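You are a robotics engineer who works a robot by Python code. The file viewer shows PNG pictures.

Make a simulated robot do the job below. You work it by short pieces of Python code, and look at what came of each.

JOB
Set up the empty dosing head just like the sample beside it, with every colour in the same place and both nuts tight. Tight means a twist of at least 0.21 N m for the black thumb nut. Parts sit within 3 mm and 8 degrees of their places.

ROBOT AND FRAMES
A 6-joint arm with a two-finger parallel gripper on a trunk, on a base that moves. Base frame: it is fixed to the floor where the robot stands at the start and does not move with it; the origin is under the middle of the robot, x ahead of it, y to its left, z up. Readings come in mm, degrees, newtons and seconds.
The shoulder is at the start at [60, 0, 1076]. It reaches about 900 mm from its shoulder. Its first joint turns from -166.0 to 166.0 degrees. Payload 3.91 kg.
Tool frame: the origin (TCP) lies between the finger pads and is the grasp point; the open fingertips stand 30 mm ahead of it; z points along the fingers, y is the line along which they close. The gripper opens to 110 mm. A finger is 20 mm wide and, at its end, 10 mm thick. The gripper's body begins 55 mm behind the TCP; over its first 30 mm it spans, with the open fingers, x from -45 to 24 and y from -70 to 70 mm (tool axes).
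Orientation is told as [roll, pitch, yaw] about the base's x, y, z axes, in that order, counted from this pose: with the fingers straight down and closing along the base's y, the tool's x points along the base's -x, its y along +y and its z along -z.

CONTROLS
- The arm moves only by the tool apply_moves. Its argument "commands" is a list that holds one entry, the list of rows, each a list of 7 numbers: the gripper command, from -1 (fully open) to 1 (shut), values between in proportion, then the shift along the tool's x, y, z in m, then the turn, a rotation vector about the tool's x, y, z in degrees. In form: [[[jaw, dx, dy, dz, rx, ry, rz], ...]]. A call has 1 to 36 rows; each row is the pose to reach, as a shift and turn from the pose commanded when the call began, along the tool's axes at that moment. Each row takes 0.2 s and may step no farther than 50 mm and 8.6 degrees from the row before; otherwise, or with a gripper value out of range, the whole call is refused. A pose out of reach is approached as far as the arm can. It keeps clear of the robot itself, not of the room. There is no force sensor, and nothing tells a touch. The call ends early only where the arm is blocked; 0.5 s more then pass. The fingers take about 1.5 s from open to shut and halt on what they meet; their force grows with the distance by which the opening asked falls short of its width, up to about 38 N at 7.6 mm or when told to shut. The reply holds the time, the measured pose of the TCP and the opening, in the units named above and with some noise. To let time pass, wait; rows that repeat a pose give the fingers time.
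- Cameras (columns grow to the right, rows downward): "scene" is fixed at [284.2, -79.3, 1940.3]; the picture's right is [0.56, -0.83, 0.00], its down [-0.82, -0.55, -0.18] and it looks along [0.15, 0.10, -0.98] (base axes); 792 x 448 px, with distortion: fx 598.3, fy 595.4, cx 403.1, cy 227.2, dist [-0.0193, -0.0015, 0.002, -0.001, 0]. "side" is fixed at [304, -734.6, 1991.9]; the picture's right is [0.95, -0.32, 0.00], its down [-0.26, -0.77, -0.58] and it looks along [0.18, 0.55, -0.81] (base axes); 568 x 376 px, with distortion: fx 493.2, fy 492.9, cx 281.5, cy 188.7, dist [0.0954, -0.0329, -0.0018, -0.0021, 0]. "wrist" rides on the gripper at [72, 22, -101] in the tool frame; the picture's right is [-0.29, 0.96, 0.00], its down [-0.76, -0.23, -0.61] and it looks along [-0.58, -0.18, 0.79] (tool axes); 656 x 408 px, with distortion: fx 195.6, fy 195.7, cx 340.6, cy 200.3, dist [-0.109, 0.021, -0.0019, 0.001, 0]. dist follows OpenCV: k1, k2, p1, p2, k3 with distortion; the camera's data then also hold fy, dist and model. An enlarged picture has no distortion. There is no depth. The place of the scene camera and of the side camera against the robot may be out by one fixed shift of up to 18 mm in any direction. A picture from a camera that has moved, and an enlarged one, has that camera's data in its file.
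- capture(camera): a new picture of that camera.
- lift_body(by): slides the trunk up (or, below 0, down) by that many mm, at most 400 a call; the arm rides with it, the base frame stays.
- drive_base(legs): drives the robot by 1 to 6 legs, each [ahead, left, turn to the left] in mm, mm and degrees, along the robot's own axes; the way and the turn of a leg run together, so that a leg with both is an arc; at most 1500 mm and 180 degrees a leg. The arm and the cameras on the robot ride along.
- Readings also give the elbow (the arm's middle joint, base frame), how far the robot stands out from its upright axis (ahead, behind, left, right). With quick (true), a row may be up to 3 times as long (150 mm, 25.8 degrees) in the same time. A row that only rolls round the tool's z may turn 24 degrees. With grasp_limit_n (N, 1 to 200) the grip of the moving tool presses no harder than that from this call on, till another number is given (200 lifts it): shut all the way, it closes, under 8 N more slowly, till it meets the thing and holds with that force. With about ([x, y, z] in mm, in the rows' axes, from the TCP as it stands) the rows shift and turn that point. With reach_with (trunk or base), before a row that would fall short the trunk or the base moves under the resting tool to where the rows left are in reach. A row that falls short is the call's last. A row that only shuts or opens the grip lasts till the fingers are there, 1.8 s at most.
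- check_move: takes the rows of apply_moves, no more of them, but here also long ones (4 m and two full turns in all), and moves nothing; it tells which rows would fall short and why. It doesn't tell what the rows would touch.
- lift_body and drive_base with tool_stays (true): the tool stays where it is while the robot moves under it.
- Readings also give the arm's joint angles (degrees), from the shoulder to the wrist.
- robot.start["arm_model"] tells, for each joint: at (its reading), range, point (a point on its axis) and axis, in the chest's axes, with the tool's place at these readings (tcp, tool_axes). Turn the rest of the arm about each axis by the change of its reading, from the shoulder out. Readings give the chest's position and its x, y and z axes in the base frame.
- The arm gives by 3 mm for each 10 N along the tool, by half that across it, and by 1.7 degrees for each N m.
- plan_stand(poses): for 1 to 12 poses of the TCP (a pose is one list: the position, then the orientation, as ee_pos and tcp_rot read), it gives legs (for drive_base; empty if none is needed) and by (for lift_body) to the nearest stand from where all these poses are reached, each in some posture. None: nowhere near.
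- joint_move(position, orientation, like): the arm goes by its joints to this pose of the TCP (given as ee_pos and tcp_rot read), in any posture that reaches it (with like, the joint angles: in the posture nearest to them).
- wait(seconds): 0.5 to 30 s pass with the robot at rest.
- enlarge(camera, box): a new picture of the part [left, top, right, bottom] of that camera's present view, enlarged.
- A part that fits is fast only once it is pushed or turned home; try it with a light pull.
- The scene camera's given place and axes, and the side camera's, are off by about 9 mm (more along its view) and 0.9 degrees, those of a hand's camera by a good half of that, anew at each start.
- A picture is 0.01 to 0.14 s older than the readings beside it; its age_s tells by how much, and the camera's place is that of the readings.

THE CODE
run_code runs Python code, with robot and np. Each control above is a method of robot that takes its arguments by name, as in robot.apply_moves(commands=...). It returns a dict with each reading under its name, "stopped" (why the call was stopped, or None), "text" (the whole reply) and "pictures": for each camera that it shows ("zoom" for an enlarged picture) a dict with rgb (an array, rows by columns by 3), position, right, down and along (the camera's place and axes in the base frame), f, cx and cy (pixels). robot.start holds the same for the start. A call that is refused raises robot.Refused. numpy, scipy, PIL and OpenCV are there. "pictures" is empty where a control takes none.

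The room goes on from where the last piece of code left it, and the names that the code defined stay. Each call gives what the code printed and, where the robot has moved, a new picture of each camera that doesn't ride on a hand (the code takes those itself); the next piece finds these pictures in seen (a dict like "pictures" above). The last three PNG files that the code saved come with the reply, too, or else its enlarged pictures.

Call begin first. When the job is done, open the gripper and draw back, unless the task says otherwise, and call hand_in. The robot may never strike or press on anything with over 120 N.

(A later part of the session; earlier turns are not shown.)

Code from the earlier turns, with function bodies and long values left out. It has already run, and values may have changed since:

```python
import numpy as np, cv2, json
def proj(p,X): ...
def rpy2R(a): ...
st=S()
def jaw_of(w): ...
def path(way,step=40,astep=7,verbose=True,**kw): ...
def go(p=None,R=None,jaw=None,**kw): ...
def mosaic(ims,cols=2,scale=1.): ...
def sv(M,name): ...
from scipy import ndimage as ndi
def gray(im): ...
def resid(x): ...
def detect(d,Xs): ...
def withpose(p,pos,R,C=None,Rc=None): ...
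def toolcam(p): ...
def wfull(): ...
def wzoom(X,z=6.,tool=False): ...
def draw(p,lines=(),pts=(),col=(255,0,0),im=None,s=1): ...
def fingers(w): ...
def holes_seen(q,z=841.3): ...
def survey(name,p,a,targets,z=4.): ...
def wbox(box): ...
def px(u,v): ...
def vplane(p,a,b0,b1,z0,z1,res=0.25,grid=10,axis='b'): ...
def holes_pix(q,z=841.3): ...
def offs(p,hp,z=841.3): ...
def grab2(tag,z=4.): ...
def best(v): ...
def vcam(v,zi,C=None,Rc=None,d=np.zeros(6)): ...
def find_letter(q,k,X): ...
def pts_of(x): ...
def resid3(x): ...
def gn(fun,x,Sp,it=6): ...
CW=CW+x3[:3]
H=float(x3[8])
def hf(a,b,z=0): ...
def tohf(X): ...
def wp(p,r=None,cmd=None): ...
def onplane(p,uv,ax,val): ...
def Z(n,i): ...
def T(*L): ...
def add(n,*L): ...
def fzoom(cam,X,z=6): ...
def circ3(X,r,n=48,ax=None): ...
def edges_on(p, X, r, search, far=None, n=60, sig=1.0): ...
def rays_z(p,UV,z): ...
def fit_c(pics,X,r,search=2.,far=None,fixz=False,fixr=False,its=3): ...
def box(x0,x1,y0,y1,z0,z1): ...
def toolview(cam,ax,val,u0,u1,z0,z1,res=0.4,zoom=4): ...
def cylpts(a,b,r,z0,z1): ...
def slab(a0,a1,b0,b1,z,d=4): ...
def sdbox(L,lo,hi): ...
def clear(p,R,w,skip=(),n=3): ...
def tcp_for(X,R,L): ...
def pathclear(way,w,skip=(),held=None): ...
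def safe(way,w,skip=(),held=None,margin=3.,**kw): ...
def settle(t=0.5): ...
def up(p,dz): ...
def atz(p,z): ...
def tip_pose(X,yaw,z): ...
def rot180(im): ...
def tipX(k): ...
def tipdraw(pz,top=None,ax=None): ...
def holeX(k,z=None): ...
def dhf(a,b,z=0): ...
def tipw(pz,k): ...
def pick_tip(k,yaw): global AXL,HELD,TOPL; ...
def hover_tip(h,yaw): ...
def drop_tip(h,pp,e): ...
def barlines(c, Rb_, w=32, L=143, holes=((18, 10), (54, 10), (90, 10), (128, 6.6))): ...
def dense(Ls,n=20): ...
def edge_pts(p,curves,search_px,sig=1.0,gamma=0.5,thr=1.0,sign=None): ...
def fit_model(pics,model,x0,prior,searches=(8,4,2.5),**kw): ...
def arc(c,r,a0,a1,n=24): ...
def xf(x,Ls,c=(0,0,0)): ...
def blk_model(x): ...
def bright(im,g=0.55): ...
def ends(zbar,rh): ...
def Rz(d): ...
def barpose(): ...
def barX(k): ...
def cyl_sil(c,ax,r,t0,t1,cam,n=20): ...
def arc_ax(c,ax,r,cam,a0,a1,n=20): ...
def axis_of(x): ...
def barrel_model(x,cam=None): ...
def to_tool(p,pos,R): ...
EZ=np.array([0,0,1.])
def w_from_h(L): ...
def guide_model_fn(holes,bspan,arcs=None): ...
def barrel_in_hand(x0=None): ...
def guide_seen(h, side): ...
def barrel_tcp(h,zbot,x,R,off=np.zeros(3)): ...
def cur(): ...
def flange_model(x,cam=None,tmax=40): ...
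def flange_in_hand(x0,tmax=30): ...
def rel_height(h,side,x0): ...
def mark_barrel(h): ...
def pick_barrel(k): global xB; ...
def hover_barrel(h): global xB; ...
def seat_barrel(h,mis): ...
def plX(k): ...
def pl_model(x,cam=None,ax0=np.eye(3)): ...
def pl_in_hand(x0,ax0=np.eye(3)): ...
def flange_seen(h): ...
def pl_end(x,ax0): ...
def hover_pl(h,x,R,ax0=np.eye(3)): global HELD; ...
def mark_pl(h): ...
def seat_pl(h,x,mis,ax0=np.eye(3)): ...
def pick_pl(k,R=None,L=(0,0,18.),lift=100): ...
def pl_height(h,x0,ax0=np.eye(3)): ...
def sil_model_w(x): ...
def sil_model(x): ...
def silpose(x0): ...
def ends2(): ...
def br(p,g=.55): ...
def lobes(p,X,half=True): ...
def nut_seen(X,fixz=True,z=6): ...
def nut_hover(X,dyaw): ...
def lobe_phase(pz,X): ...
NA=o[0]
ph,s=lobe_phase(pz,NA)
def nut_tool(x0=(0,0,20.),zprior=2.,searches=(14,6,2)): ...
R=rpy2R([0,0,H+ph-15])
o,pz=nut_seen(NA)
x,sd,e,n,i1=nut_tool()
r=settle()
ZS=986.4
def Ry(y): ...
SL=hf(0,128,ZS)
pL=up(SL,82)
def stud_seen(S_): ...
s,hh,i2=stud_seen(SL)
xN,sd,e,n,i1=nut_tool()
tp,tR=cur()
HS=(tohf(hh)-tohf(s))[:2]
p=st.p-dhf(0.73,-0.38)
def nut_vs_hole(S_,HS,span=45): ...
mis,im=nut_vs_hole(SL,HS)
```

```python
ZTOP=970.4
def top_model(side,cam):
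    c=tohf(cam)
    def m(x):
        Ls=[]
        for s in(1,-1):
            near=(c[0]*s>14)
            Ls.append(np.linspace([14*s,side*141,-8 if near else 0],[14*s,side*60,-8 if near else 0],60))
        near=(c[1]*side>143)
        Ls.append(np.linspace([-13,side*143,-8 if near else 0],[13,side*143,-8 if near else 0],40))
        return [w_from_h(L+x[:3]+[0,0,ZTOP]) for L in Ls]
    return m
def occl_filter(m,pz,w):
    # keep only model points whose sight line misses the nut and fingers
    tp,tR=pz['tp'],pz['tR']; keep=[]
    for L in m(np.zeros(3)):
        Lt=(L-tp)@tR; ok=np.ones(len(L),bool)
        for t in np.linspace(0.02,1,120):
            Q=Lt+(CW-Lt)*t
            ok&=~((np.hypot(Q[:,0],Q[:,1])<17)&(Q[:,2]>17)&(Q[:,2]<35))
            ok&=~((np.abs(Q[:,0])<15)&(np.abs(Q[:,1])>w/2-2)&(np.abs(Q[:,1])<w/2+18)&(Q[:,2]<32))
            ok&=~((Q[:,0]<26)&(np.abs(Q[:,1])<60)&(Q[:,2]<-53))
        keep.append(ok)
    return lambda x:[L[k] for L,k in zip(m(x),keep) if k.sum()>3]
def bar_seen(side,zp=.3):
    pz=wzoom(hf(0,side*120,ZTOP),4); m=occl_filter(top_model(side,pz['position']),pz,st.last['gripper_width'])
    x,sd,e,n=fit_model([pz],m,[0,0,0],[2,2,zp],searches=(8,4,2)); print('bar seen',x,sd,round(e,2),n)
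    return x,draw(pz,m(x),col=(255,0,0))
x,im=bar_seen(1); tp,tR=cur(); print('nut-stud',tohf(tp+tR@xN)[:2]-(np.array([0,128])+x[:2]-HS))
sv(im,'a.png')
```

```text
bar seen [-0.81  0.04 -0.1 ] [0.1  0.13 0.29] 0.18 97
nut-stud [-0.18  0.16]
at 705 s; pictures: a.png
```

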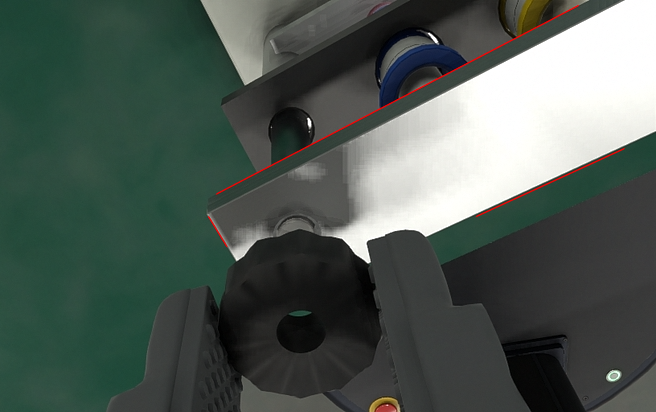

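```python
def height_now(side,HS):
    # hand height above the bar, taking the nut as centred on the stud
    pz=wzoom(hf(0,side*120,ZTOP),4); m=occl_filter(top_model(side,pz['position']),pz,st.last['gripper_width'])
    tp,tR=cur(); d=tohf(tp+tR@xN)[:2]-[0,128*side]+HS
    x,sd,e,n=fit_model([pz],m,[d[0],d[1],0],[.03,.03,5],searches=(12,6,2))
    return tp[2]-x[2]
p=st.p.copy()
for z in(1023,1021,1020,1019,1018,1017):
    go(atz(p,z),step=2,verbose=False); r=settle(); x,sd,e,n,i1=nut_tool(xN,searches=(6,2)); print(z,'read',r['ee_pos'][2],'seen',round(height_now(1,HS),2),'nut',x-xN,r['tcp_rot'])
sv(mosaic([wzoom([0,0,25],6,tool=True),fzoom('side',SL,8)]),'a.png')
```

```text
1023 read 1023.6 seen 1024.66 nut [ 0.17  0.04 -0.26] [-0.1, 0.1, -174.1]
1021 read 1022.0 seen 1022.94 nut [ 0.26  0.07 -0.4 ] [-0.1, 0.1, -174.1]
1020 read 1020.5 seen 1021.69 nut [ 0.13  0.03 -0.21] [-0.1, 0.1, -174.1]
1019 read 1019.5 seen 1020.32 nut [ 0.35  0.09 -0.55] [-0.1, 0.1, -174.1]
1018 read 1019.2 seen 1020.14 nut [ 0.25  0.07 -0.39] [-0.1, 0.1, -174.1]
1017 read 1016.9 seen 1019.04 nut [ 0.12  0.04 -0.2 ] [-0.1, 0.1, -174.1]
at 712 s; pictures: scene, side, a.png
```

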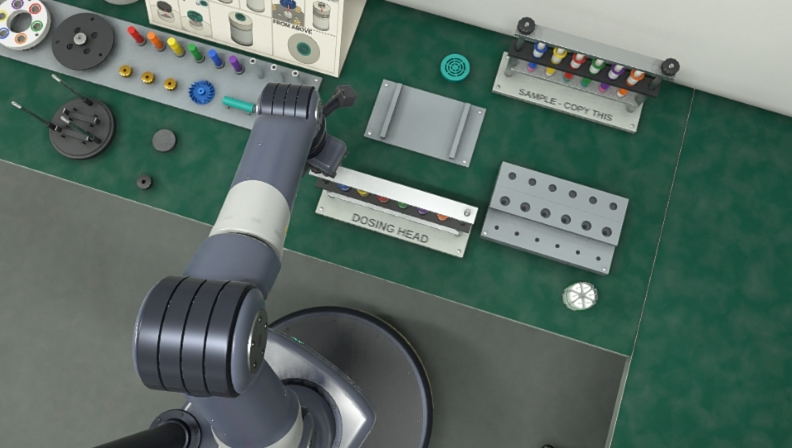

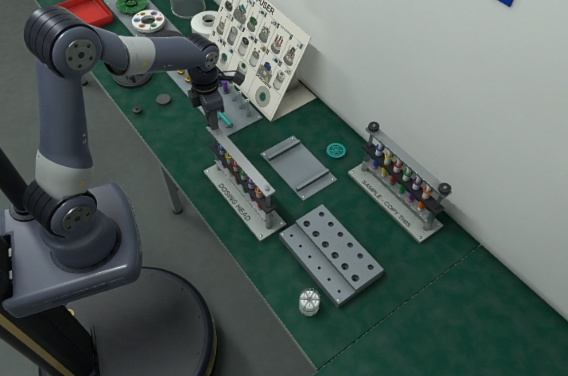

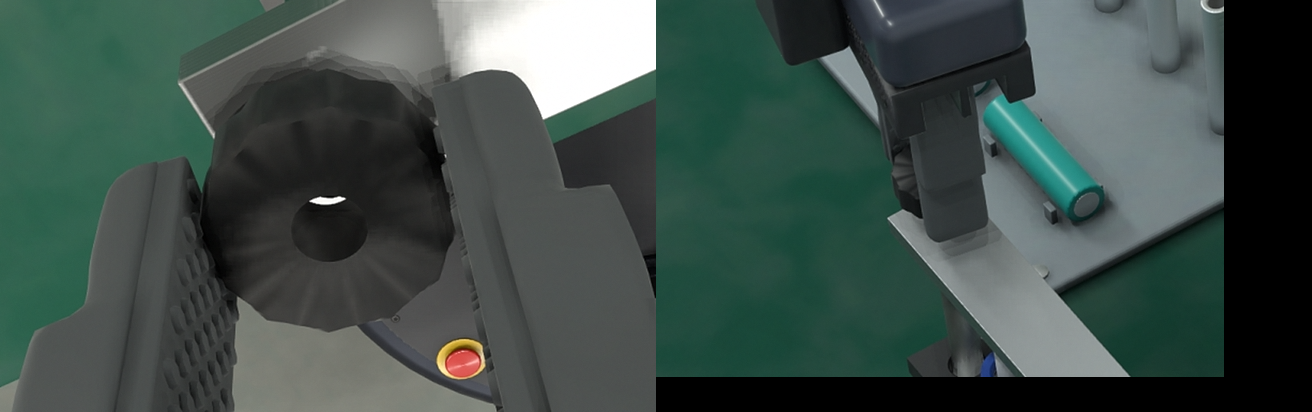

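```python
for z in(1016,1015,1014,1013,1012,1011):
    go(atz(p,z),step=2,verbose=False); r=settle(); x,sd,e,n,i1=nut_tool(xN,searches=(6,2)); hs=height_now(1,HS); print(z,'read',r['ee_pos'][2],'seen',round(hs,2),'nut',x-xN,r['tcp_rot'])
    if hs-z>3.6: break
sv(mosaic([wzoom([0,0,25],6,tool=True),fzoom('side',SL,8)]),'a.png')
```

```text
1016 read 1017.1 seen 1018.06 nut [ 0.05  0.02 -0.1 ] [-0.1, 0.1, -174.1]
1015 read 1015.3 seen 1017.23 nut [ 0.1   0.04 -0.17] [0.0, 0.2, -174.1]
1014 read 1014.7 seen 1016.33 nut [ 0.21  0.08 -0.34] [0.0, 0.2, -174.1]
1013 read 1012.7 seen 1015.4 nut [ 0.3   0.1  -0.48] [0.0, 0.2, -174.1]
1012 read 1012.4 seen 1013.83 nut [ 0.34  0.11 -0.54] [0.0, 0.2, -174.1]
1011 read 1011.8 seen 1012.8 nut [ 0.38  0.11 -0.6 ] [-0.1, 0.1, -174.1]
at 718 s; pictures: scene, side, a.png
```

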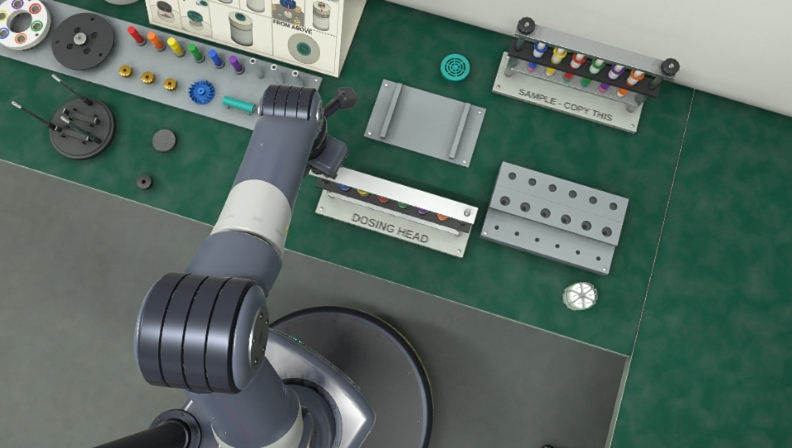

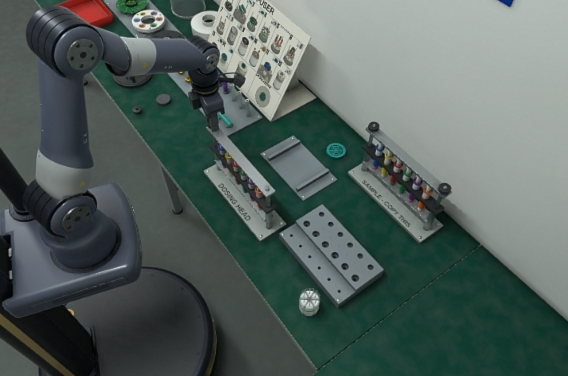

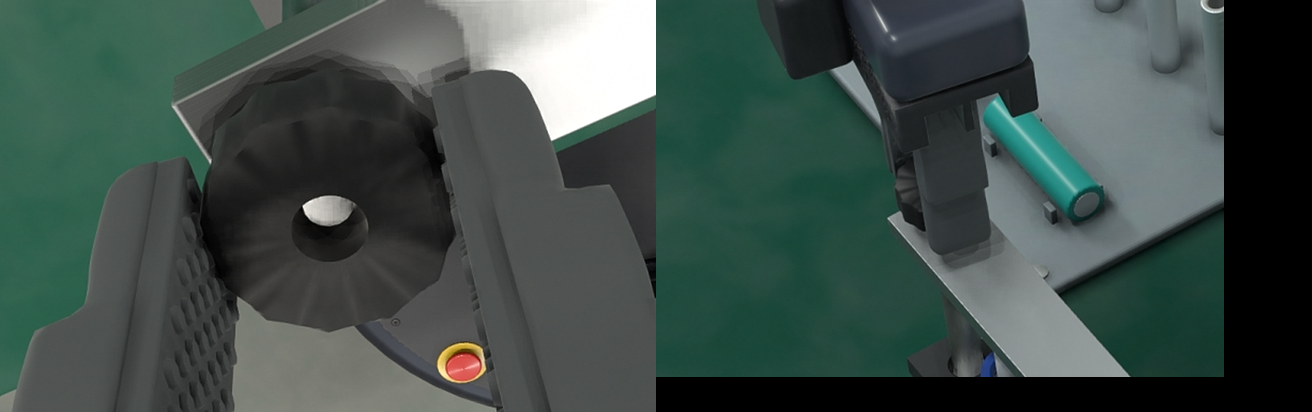

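```python
for z in(1010,1009,1008,1007,1006,1005,1004,1003):
    go(atz(p,z),step=2,verbose=False); r=settle(); x,sd,e,n,i1=nut_tool(xN,searches=(6,2)); hs=height_now(1,HS); print(z,'read',r['ee_pos'][2],'seen',round(hs,2),'nut',x-xN,r['tcp_rot'])
    if hs-z>3.4: break
sv(mosaic([wzoom([0,0,25],6,tool=True),fzoom('side',SL,8)]),'a.png')
```

```text
1010 read 1010.2 seen 1011.47 nut [ 0.48  0.11 -0.5 ] [-0.1, 0.1, -174.1]
1009 read 1009.8 seen 1010.19 nut [ 0.4   0.1  -0.06] [0.2, 0.1, -174.0]
1008 read 1009.9 seen 1010.38 nut [0.42 0.09 0.05] [0.2, 0.1, -174.0]
1007 read 1009.8 seen 1010.53 nut [0.43 0.07 0.07] [0.1, 0.2, -174.0]
at 722 s; pictures: scene, side, a.png
```

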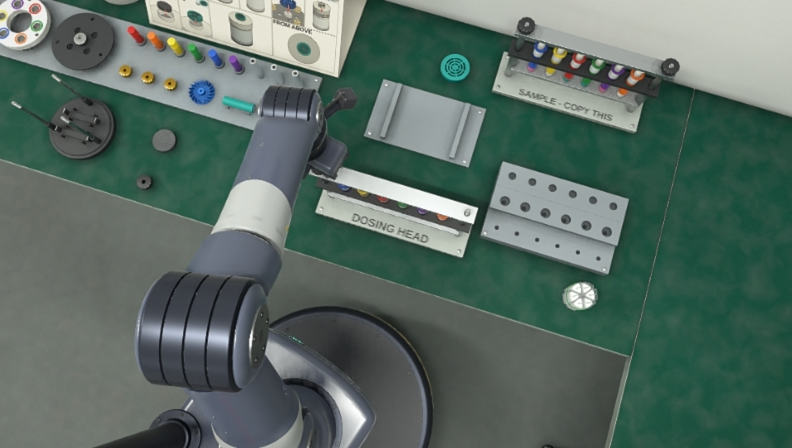

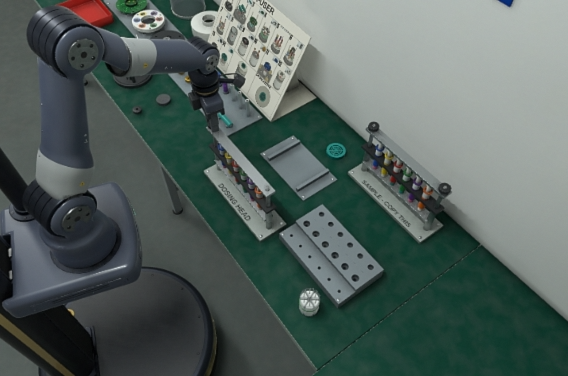

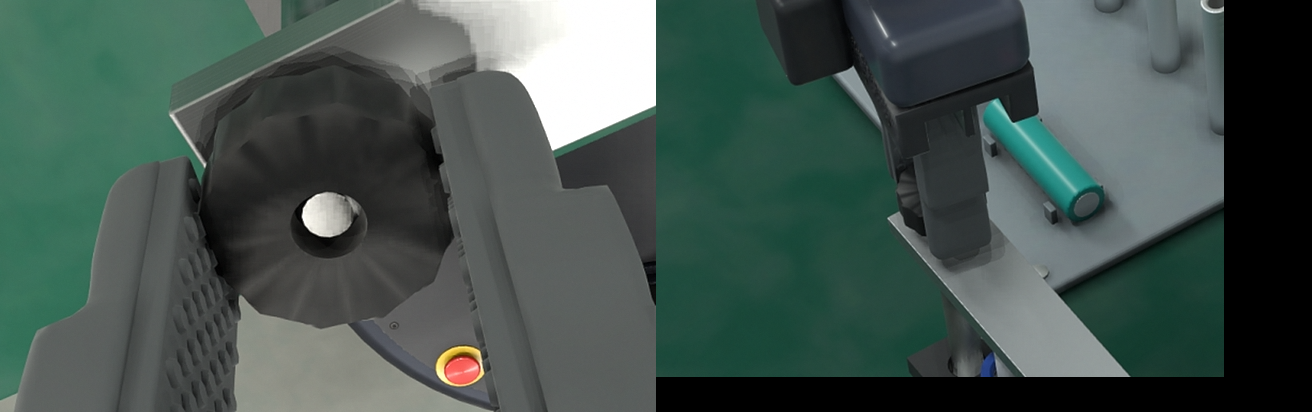

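```python
def nut_state(x0=None,zp=1.0):
    x0=xN if x0 is None else x0
    pz=toolcam(wzoom(np.array(x0,float),6,tool=True)); b=br(pz,.5); im=b['rgb'].astype(np.float32)
    # outline of the top face on the far side gives centre and lobe phase; the bore gives centre and depth
    x,sd,e,n=fit_model([b],lambda x:[arc(x,4.385,-110,110,44)],x0,[2,2,zp],searches=(10,4,2),gamma=1.,thr=2)
    an=np.arange(128,232,1.); rs=np.arange(13,16.2,0.04); rr=[]
    for a in an:
        uv=proj(b,x+np.outer(rs,[np.cos(np.radians(a)),np.sin(np.radians(a)),0]))
        v=np.stack([ndi.map_coordinates(im[...,c],[uv[:,1],uv[:,0]],order=1) for c in range(3)],1)
        rr.append(rs[np.argmax(np.linalg.norm(ndi.gaussian_filter1d(v,3,axis=0,order=1,mode='nearest'),axis=1))])
    rr=np.array(rr); A_=np.c_[np.ones_like(an),np.sin(np.radians(an)),np.cos(np.radians(an))+1,np.cos(np.radians(12*an)),np.sin(np.radians(12*an))]
    w=np.ones(len(an))
    for i in range(5):
        s=np.linalg.lstsq(A_*w[:,None],rr*w,rcond=None)[0]; w=1/np.sqrt(1+((A_@s-rr)/.12)**2)
    ph=np.degrees(np.arctan2(s[4],s[3]))/12
    # stud top: brightest disc along the axis
    g=gray(pz['rgb']); best=[]
    zs=np.arange(-4,7,0.05)
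    for dz in zs:
        t=np.radians(np.linspace(110,250,30)); ring=lambda r: proj(pz,x+[0,0,dz]+r*np.c_[np.cos(t),np.sin(t),0*t])
        a_,b_=ring(2.9),ring(3.25)
        best.append(np.median(ndi.map_coordinates(g,[a_[:,1],a_[:,0]],order=1)-ndi.map_coordinates(g,[b_[:,1],b_[:,0]],order=1)))
    dz=zs[np.argmax(best)]
    return x,ph,np.hypot(s[3],s[4]),dz,draw(b,[arc(x,4.385,0,360,60),arc(x+[0,0,dz],3.05,0,360,60)],col=(255,0,0))[60:350,170:490]
def yaw_now(): 
    return st.yaw
def twist(deg,dz,off,astep=8.):
    # turn clockwise (seen from above) by deg about the nut's axis, sinking dz
    ax=st.p+st.R@np.array([off[0],off[1],0]); n=max(1,int(np.ceil(abs(deg)/astep))); way=[]
    for i in range(1,n+1):
        R=Rz(-deg*i/n)@st.R; way.append((up(ax,-dz*i/n)-R@np.array([off[0],off[1],0]),R))
    path(way,astep=8.5,verbose=False); st.yaw-=deg
def report(tag=''):
    r=settle(); x,ph,amp,dz,im=nut_state()
    lag=(r['tcp_rot'][2]-st.yaw+180)%360-180
    print(tag,'yaw %.0f lag %.2f'%(st.yaw,lag),'z cmd %.2f read %.1f'%(st.p[2],r['ee_pos'][2]),'nut',x,'phase %.1f (%.2f)'%(ph,amp),'stud below top %.2f'%dz,'w',r['gripper_width'],'q7',r['joint angles'][6],'tilt',r['tcp_rot'][:2])
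    return x,ph,dz,im
st.yaw=186.; ims=[]
go(atz(st.p,1008.6),verbose=False); x,ph,dz,im=report(); ims.append(im); xN=x.copy()
for i in range(4):
    twist(80,0.28,xN); x,ph,dz,im=report(); ims.append(im)
sv(mosaic(ims,3,1.3),'a.png')
```

```text
yaw 186 lag 0.00 z cmd 1008.60 read 1009.8 nut [ 1.01  0.08 19.84] phase -10.3 (0.27) stud below top 2.60 w 27.3 q7 -157.4 tilt [0.1, 0.2]
 yaw 106 lag -0.10 z cmd 1008.32 read 1008.3 nut [ 0.89  0.02 20.22] phase -9.9 (0.19) stud below top 2.20 w 27.3 q7 -77.3 tilt [0.2, 0.1]
 yaw 26 lag 0.10 z cmd 1008.04 read 1009.2 nut [ 0.85 -0.02 20.16] phase -9.2 (0.35) stud below top 2.05 w 27.0 q7 2.2 tilt [0.1, 0.0]
 yaw -54 lag 0.10 z cmd 1007.76 read 1007.6 nut [ 0.43  0.1  20.02] phase -8.3 (0.25) stud below top 2.40 w 27.0 q7 82.3 tilt [-0.1, -0.2]
 yaw -134 lag -0.40 z cmd 1007.48 read 1008.3 nut [ 0.34  0.   19.86] phase -9.7 (0.20) stud below top 2.40 w 27.0 q7 162.5 tilt [-0.3, -0.3]
at 734 s; pictures: scene, side, a.png
```

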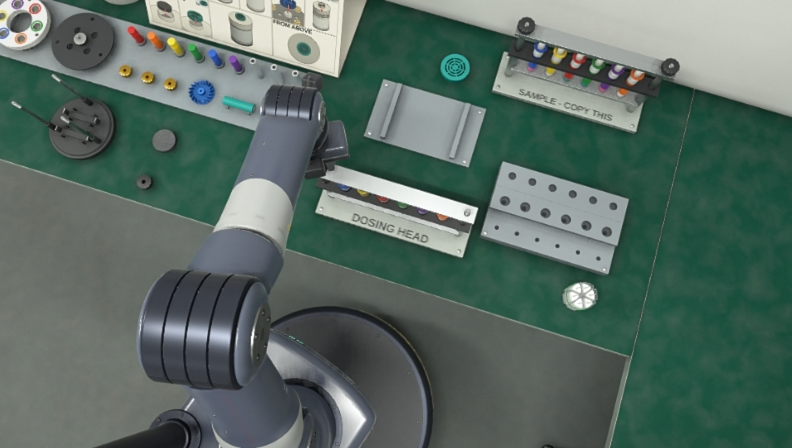

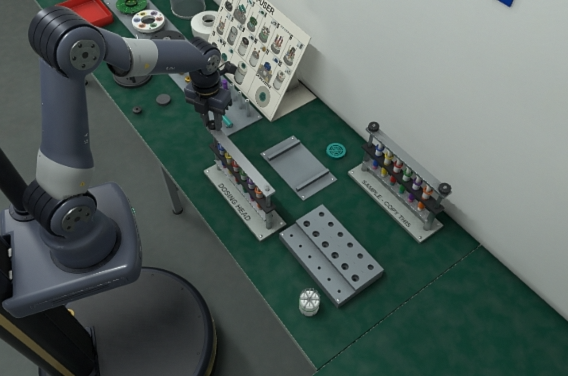

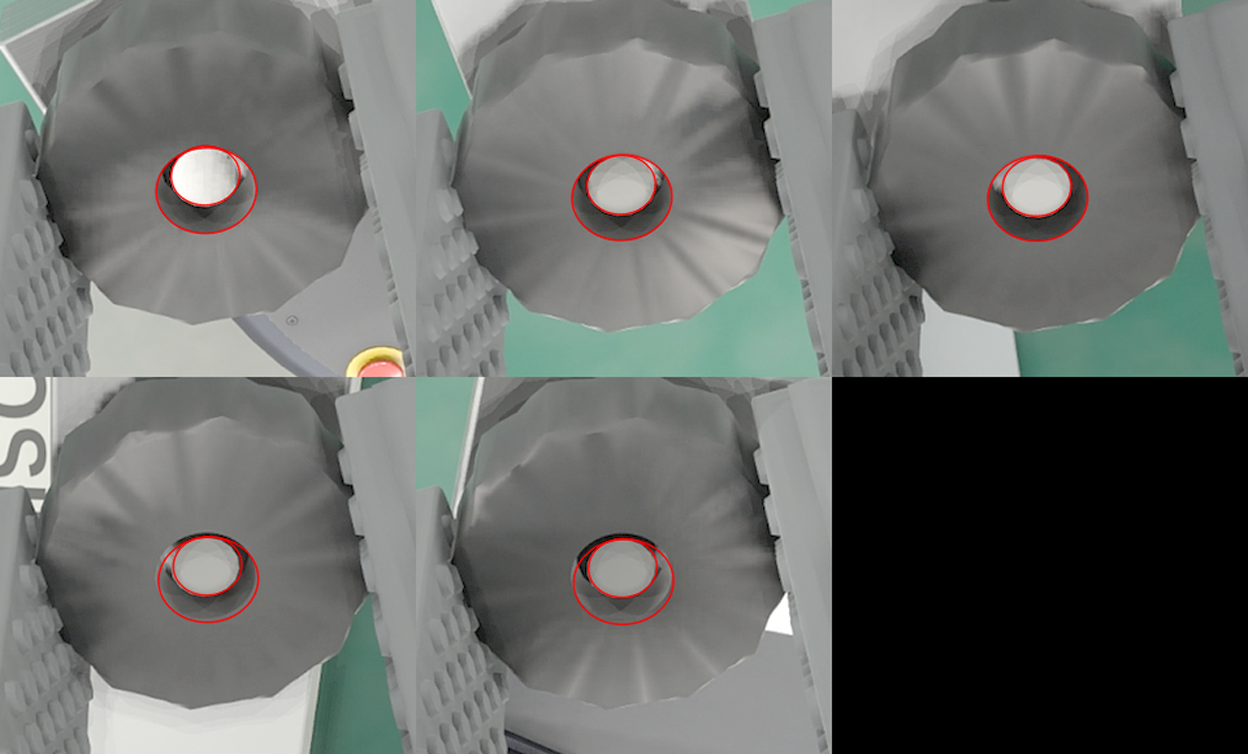

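```python
def nut_state(x0=None,zp=.05):
    x0=xN if x0 is None else np.array(x0,float)
    pz=toolcam(wzoom(np.array([0,0,20.]),6,tool=True)); b=br(pz,.5); im=b['rgb'].astype(np.float32)
    an=np.arange(118,243,1.); x=np.array(x0,float)
    for it,(lo,hi) in enumerate([(12.2,17.2),(13.6,15.8),(13.9,15.5)]):
        rs=np.arange(lo,hi,0.04); rr=[]
        for a in an:
            uv=proj(b,x+np.outer(rs,[np.cos(np.radians(a)),np.sin(np.radians(a)),0]))
            v=np.stack([ndi.map_coordinates(im[...,c],[uv[:,1],uv[:,0]],order=1) for c in range(3)],1)
            rr.append(rs[np.argmax(np.linalg.norm(ndi.gaussian_filter1d(v,3,axis=0,order=1,mode='nearest'),axis=1))])
        rr=np.array(rr)-14.62; A_=np.c_[np.cos(np.radians(an)),np.sin(np.radians(an)),np.cos(np.radians(12*an)),np.sin(np.radians(12*an))]
        w=np.ones(len(an))
        for i in range(12):
            s=np.linalg.lstsq(A_*w[:,None],rr*w,rcond=None)[0]; w=1/np.sqrt(1+((A_@s-rr)/.12)**2)
        x[:2]+=s[:2]
    ph=np.degrees(np.arctan2(s[3],s[2]))/12
    g=gray(pz['rgb']); best=[]; zs=np.arange(-4,7,0.05); t=np.radians(np.linspace(0,350,36))
    for dz in zs:
        ring=lambda r: proj(pz,x+[0,0,dz]+r*np.c_[np.cos(t),np.sin(t),0*t])
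        a_,b_=ring(2.85),ring(3.25)
        best.append(np.mean(ndi.map_coordinates(g,[a_[:,1],a_[:,0]],order=1)-ndi.map_coordinates(g,[b_[:,1],b_[:,0]],order=1)))
    dz=zs[np.argmax(best)]
    tt=np.radians(an); ol=x+(14.62+s[2]*np.cos(12*tt)+s[3]*np.sin(12*tt))[:,None]*np.c_[np.cos(tt),np.sin(tt),0*tt]
    return x,ph,np.hypot(s[2],s[3]),dz,draw(b,[ol,arc(x,4.385,0,360,60),arc(x+[0,0,dz],3.05,0,360,60)],col=(255,0,0))[70:360,170:490]
def rewind(deg):
    n=int(np.ceil(abs(deg)/22)); R1=Rz(deg)@st.R
    path([(st.p.copy(),Rz(deg*i/n)@st.R) for i in range(1,n+1)],astep=23,verbose=False); st.yaw+=deg
ims=[]
x,ph,dz,im=report('held'); ims.append(im)
ZN=st.p[2]+0.9   # height at which the nut's top is 20 mm ahead of the TCP
go(jaw=jaw_of(40),verbose=False); go(atz(st.p+st.R@[x[0],x[1],0],ZN),verbose=False); x,ph,dz,im=report('open'); ims.append(im)
rewind(300); xN=np.array([0,0,20.]); x,ph,dz,im=report('rewound'); ims.append(im)
sv(mosaic(ims,3,1.3),'a.png')
```

```text
held yaw -134 lag -0.40 z cmd 1007.48 read 1008.3 nut [ 1.58  0.07 19.84] phase -9.1 (0.29) stud below top 0.35 w 27.0 q7 162.5 tilt [-0.3, -0.3]
open yaw -134 lag -0.10 z cmd 1008.38 read 1007.3 nut [-0.28  0.28 19.84] phase -9.1 (0.24) stud below top 0.35 w 39.9 q7 162.7 tilt [0.1, 0.0]
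rewound yaw 166 lag -0.20 z cmd 1008.38 read 1009.4 nut [ 0.21  0.85 20.  ] phase -8.9 (0.31) stud below top 0.55 w 39.9 q7 -137.0 tilt [0.3, 0.1]
at 740 s; pictures: scene, side, a.png
```

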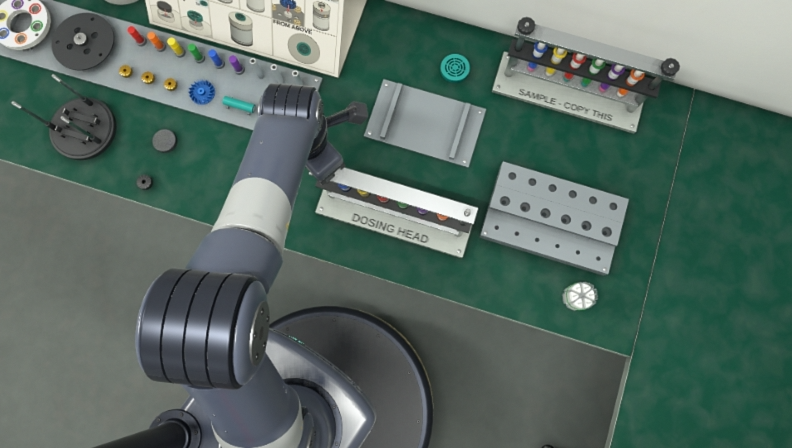

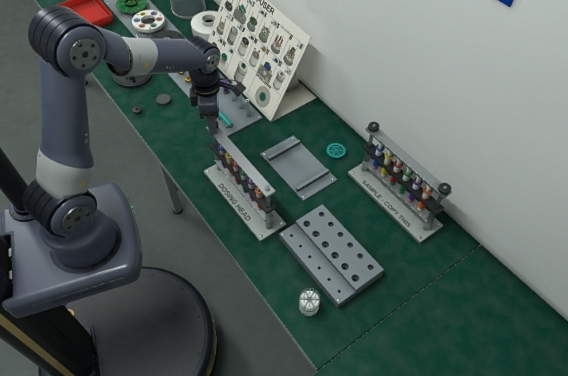

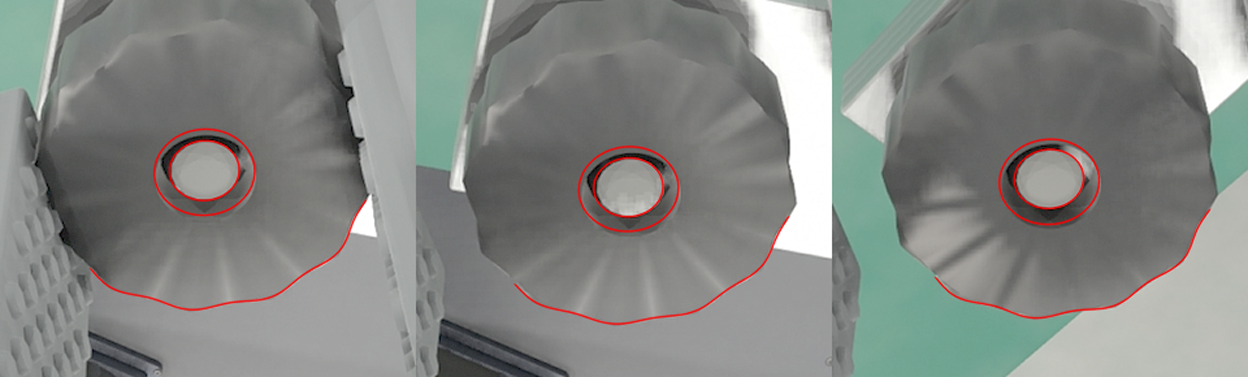

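```python
_ns=nut_state
def nut_state(x0=None):
    x,ph,amp,dz,im=_ns(np.array([0,0,20.9]) if x0 is None else x0)
    return x-[0,0,0.9],ph,amp,dz+0.9,im
def regrip(F=18):
    global xN,PH
    x,ph,dz,im=report('open')
    if np.hypot(x[0],x[1])>0.45:
        go(st.p+st.R@[0.8*x[0],0.8*x[1],0],verbose=False)
    go(jaw=1,grasp_limit_n=F,verbose=False); x,PH,dz,im=report('gripped'); xN=x.copy(); return im
def stroke(parts,pitch=1.25):
    ims=[]; slip=0; ph0=PH
    for d in parts:
        twist(d,pitch*d/360,[xN[0]*0.7,0]); x,ph,dz,im=report(); ims.append(im)
        dph=(ph-ph0+15)%30-15
        if abs(dph)>2.5: print('slipped',round(dph,1)); return True,ims
    return False,ims
i0=regrip()
sl,ims=stroke([62,61,59,61,57])
sv(mosaic([i0]+ims,3,1.2),'a.png')
```

```text
open yaw 166 lag -0.20 z cmd 1008.38 read 1009.4 nut [-0.46  0.78 20.  ] phase -8.9 (0.31) stud below top 1.65 w 39.9 q7 -137.0 tilt [0.3, 0.0]
gripped yaw 166 lag 0.20 z cmd 1008.38 read 1010.1 nut [ 0.69  0.05 20.  ] phase -8.4 (0.30) stud below top 1.50 w 29.1 q7 -137.7 tilt [-0.1, 0.1]
 yaw 104 lag -0.10 z cmd 1008.16 read 1008.6 nut [ 0.76  0.04 20.  ] phase -9.2 (0.18) stud below top 1.25 w 29.1 q7 -75.2 tilt [0.1, 0.2]
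 yaw 43 lag 0.20 z cmd 1007.95 read 1008.3 nut [ 0.52 -0.04 20.  ] phase -8.5 (0.31) stud below top 1.40 w 29.0 q7 -14.5 tilt [-0.1, 0.3]
 yaw -16 lag 0.20 z cmd 1007.75 read 1009.5 nut [ 0.77 -0.06 20.  ] phase -8.9 (0.24) stud below top 0.80 w 29.0 q7 44.1 tilt [-0.1, 0.2]
 yaw -77 lag 0.20 z cmd 1007.54 read 1009.3 nut [ 0.59  0.02 20.  ] phase -7.7 (0.30) stud below top 0.65 w 29.0 q7 105.2 tilt [-0.1, -0.2]
 yaw -134 lag 0.10 z cmd 1007.34 read 1007.8 nut [ 0.61  0.02 20.  ] phase -7.6 (0.28) stud below top 0.30 w 29.0 q7 162.4 tilt [-0.2, -0.3]
at 755 s; pictures: scene, side, a.png
```

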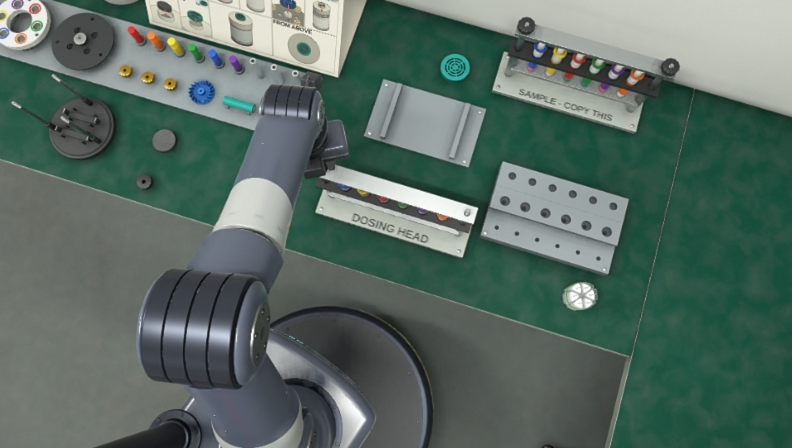

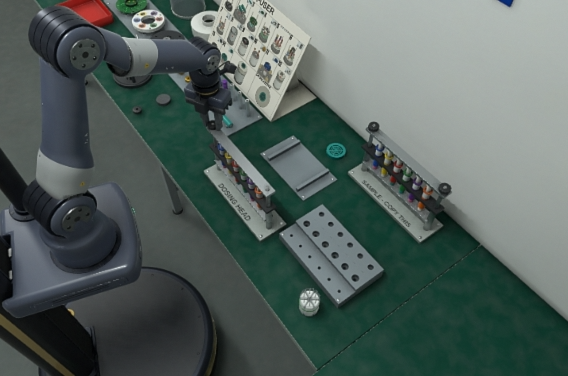

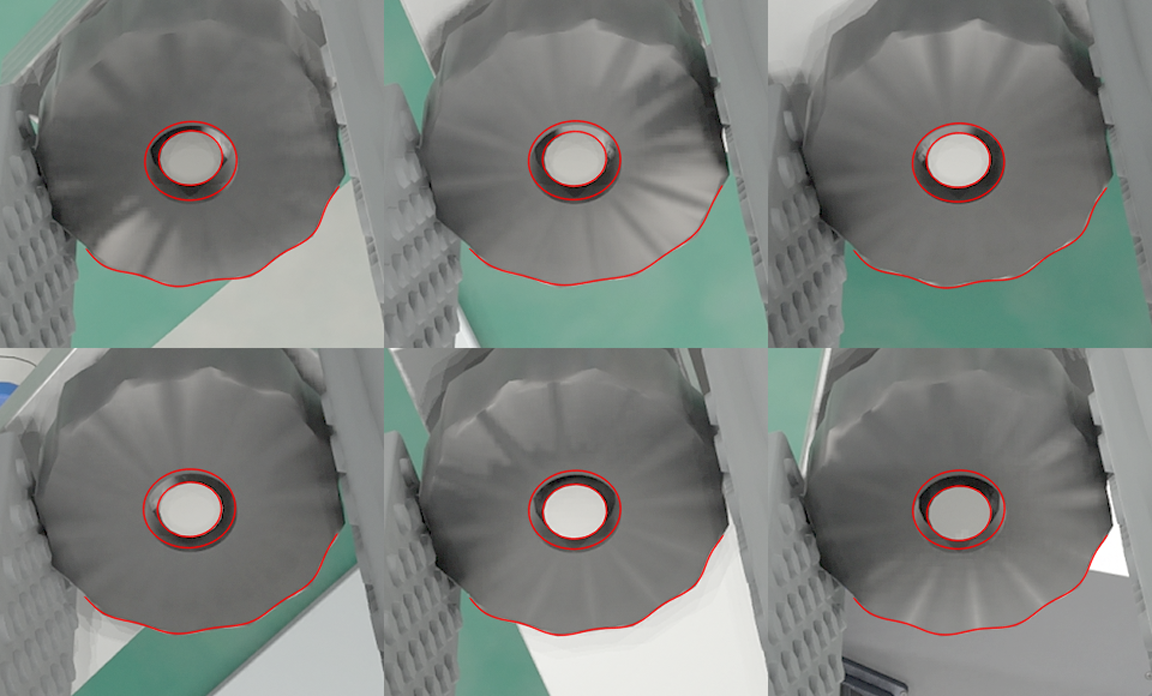

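```python
def next_stroke(F=18,deg=300):
    go(jaw=jaw_of(40),verbose=False); rewind(deg); return regrip(F)
i0=next_stroke()
sl,ims=stroke([40,45,40,45,40,45,45])
sv(mosaic([i0]+ims,4,1.),'a.png')
```

```text
open yaw 166 lag 0.00 z cmd 1007.34 read 1006.6 nut [-0.62 -0.21 20.  ] phase -7.4 (0.30) stud below top 0.65 w 39.9 q7 -137.5 tilt [0.1, -0.1]
gripped yaw 166 lag -0.10 z cmd 1007.34 read 1006.8 nut [-0.26 -0.04 20.  ] phase -7.6 (0.30) stud below top 0.60 w 28.8 q7 -137.2 tilt [0.3, 0.0]
 yaw 126 lag 0.20 z cmd 1007.20 read 1006.7 nut [-0.31 -0.07 20.  ] phase -8.7 (0.26) stud below top 0.55 w 28.7 q7 -97.6 tilt [0.0, 0.1]
 yaw 81 lag 0.00 z cmd 1007.04 read 1006.5 nut [-0.21 -0.07 20.  ] phase -8.4 (0.27) stud below top 0.35 w 28.7 q7 -52.3 tilt [0.1, 0.3]
 yaw 41 lag 0.00 z cmd 1006.90 read 1006.4 nut [-0.3  -0.09 20.  ] phase -9.2 (0.34) stud below top 0.40 w 28.7 q7 -12.2 tilt [-0.2, 0.1]
 yaw -4 lag -0.20 z cmd 1006.75 read 1006.3 nut [-0.06 -0.07 20.  ] phase -9.6 (0.29) stud below top -0.00 w 28.8 q7 32.6 tilt [-0.2, 0.2]
 yaw -44 lag 0.10 z cmd 1006.61 read 1006.2 nut [-0.16  0.03 20.  ] phase -9.8 (0.30) stud below top -0.10 w 28.8 q7 72.4 tilt [0.0, 0.1]
 yaw -89 lag 0.10 z cmd 1006.45 read 1006.7 nut [-0.35  0.02 20.  ] phase -11.2 (0.29) stud below top -0.40 w 28.7 q7 117.5 tilt [-0.1, -0.2]
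slipped -3.7
at 773 s; pictures: scene, side, a.png
```

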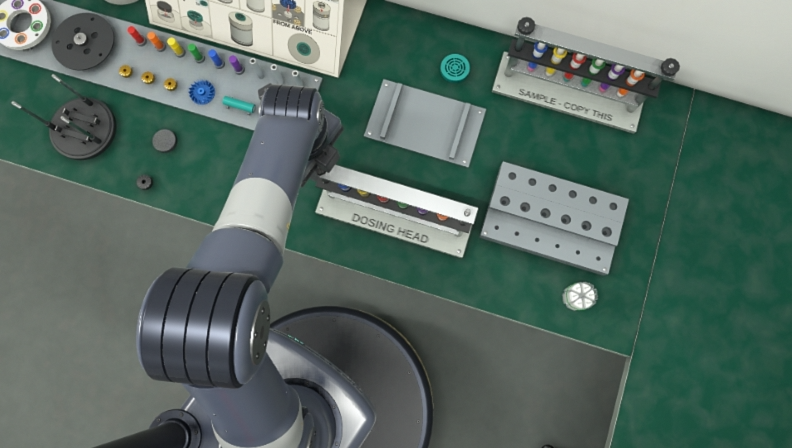

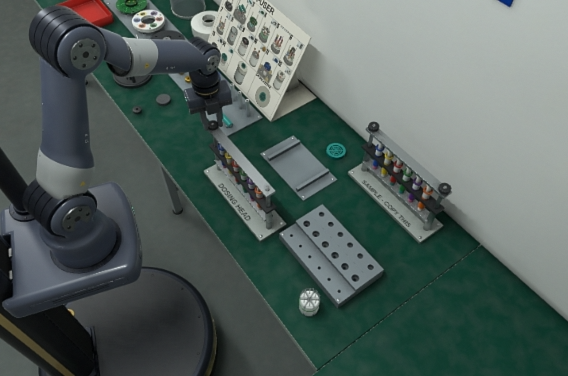

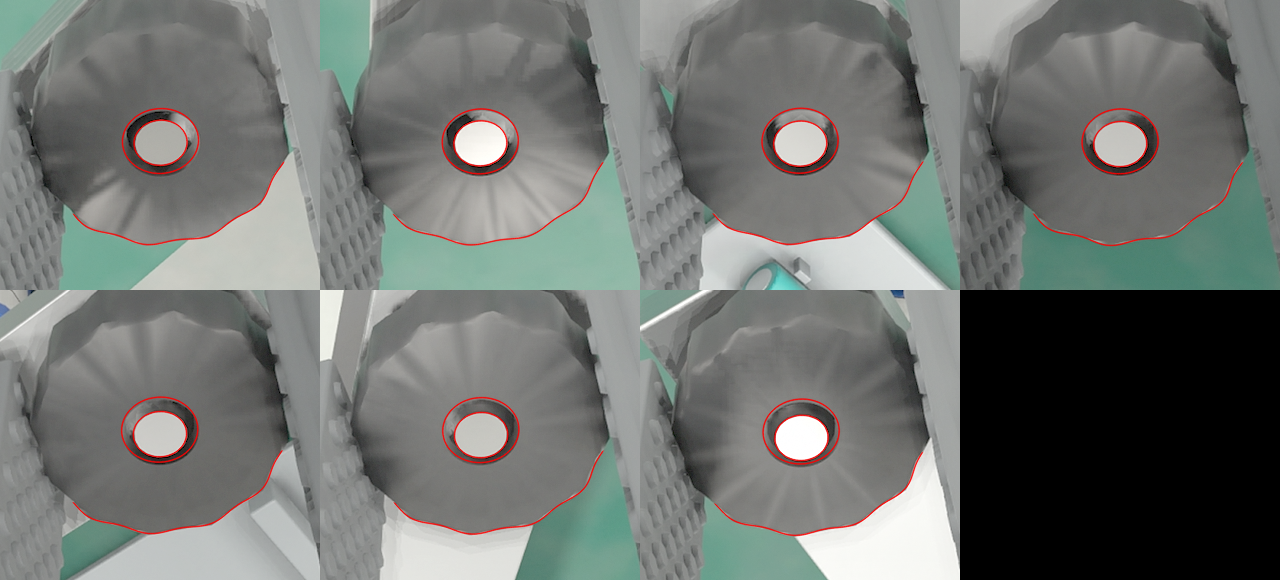

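```python
def stroke(parts,pitch=1.25):
    global PH
    ims=[]
    for d in parts:
        twist(d,pitch*d/360,[xN[0]*0.7,0]); x,ph,dz,im=report(); ims.append(im)
        dph=(ph-PH+15)%30-15; PH=ph; lag=(st.last['tcp_rot'][2]-st.yaw+180)%360-180
        if abs(dph)>3.5 or lag>0.5: print('slipped or stiff',round(dph,1),round(lag,2)); return True,ims
    return False,ims
PH=-11.2
sl,ims=stroke([22,23])
if not sl:
    i0=next_stroke(); sl,ims=stroke([22]*13+[14])
sv(mosaic(ims[-8:],4,1.),'a.png')
```

```text
yaw -111 lag -0.20 z cmd 1006.38 read 1006.6 nut [-0.48 -0.03 20.  ] phase -11.7 (0.31) stud below top -0.40 w 28.6 q7 139.9 tilt [0.3, -0.2]
 yaw -134 lag 0.00 z cmd 1006.30 read 1006.6 nut [-0.44 -0.02 20.  ] phase -13.0 (0.29) stud below top -0.65 w 28.6 q7 162.7 tilt [0.1, -0.3]
open yaw 166 lag 0.00 z cmd 1006.30 read 1006.2 nut [-0.43 -0.64 20.  ] phase -11.9 (0.29) stud below top -0.15 w 40.4 q7 -137.5 tilt [0.0, 0.1]
gripped yaw 166 lag 0.10 z cmd 1006.30 read 1006.2 nut [-0.11 -0.09 20.  ] phase -11.7 (0.31) stud below top -0.30 w 27.3 q7 -137.3 tilt [0.4, 0.1]
 yaw 144 lag -0.20 z cmd 1006.22 read 1006.1 nut [ 0.06 -0.18 20.  ] phase -10.5 (0.25) stud below top -0.35 w 27.1 q7 -115.3 tilt [0.1, 0.0]
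 yaw 122 lag 0.00 z cmd 1006.14 read 1006.0 nut [-0.02 -0.17 20.  ] phase -10.7 (0.27) stud below top -0.30 w 27.2 q7 -93.5 tilt [0.2, 0.0]
 yaw 100 lag -0.10 z cmd 1006.07 read 1006.0 nut [ 0.24 -0.13 20.  ] phase -10.5 (0.18) stud below top -0.70 w 27.2 q7 -71.3 tilt [0.3, 0.1]
 yaw 78 lag -0.30 z cmd 1005.99 read 1005.9 nut [ 0.12 -0.14 20.  ] phase -9.7 (0.30) stud below top -0.70 w 27.2 q7 -49.4 tilt [0.1, -0.1]
 yaw 56 lag 0.00 z cmd 1005.91 read 1005.8 nut [ 0.   -0.07 20.  ] phase -9.4 (0.34) stud below top -0.65 w 27.2 q7 -27.6 tilt [0.0, -0.1]
 yaw 34 lag -0.40 z cmd 1005.84 read 1005.7 nut [ 0.01 -0.12 20.  ] phase -8.9 (0.35) stud below top -0.75 w 27.2 q7 -5.1 tilt [0.0, -0.1]
 yaw 12 lag -0.30 z cmd 1005.76 read 1005.6 nut [ 0.1  -0.15 20.  ] phase -9.1 (0.29) stud below top -1.05 w 27.2 q7 17.0 tilt [-0.2, -0.1]
 yaw -10 lag -0.40 z cmd 1005.69 read 1005.5 nut [ 0.1  -0.04 20.  ] phase -8.6 (0.27) stud below top -1.20 w 27.2 q7 39.1 tilt [-0.4, -0.4]
 yaw -32 lag -0.10 z cmd 1005.61 read 1006.1 nut [ 0.1  -0.16 20.  ] phase -9.2 (0.25) stud below top -1.25 w 27.2 q7 61.0 tilt [-0.3, -0.4]
 yaw -54 lag -0.20 z cmd 1005.53 read 1006.0 nut [-0.08 -0.07 20.  ] phase -8.9 (0.30) stud below top -1.10 w 27.2 q7 82.8 tilt [-0.1, -0.1]
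 yaw -76 lag 0.00 z cmd 1005.46 read 1006.0 nut [-0.04 -0.07 20.  ] phase -8.6 (0.29) stud below top -1.30 w 27.2 q7 104.7 tilt [-0.3, -0.3]
 yaw -98 lag 0.00 z cmd 1005.38 read 1005.8 nut [-0.09 -0.05 20.  ] phase -8.2 (0.30) stud below top -1.40 w 27.2 q7 126.6 tilt [-0.1, -0.3]
 yaw -120 lag -0.20 z cmd 1005.30 read 1003.7 nut [-0.12 -0.1  20.  ] phase -8.4 (0.28) stud below top -1.45 w 27.2 q7 148.8 tilt [0.1, -0.1]
 yaw -134 lag -0.10 z cmd 1005.25 read 1003.6 nut [-0.09 -0.11 20.  ] phase -8.7 (0.28) stud below top -1.55 w 27.2 q7 162.7 tilt [0.1, -0.4]
at 803 s; pictures: scene, side, a.png
```

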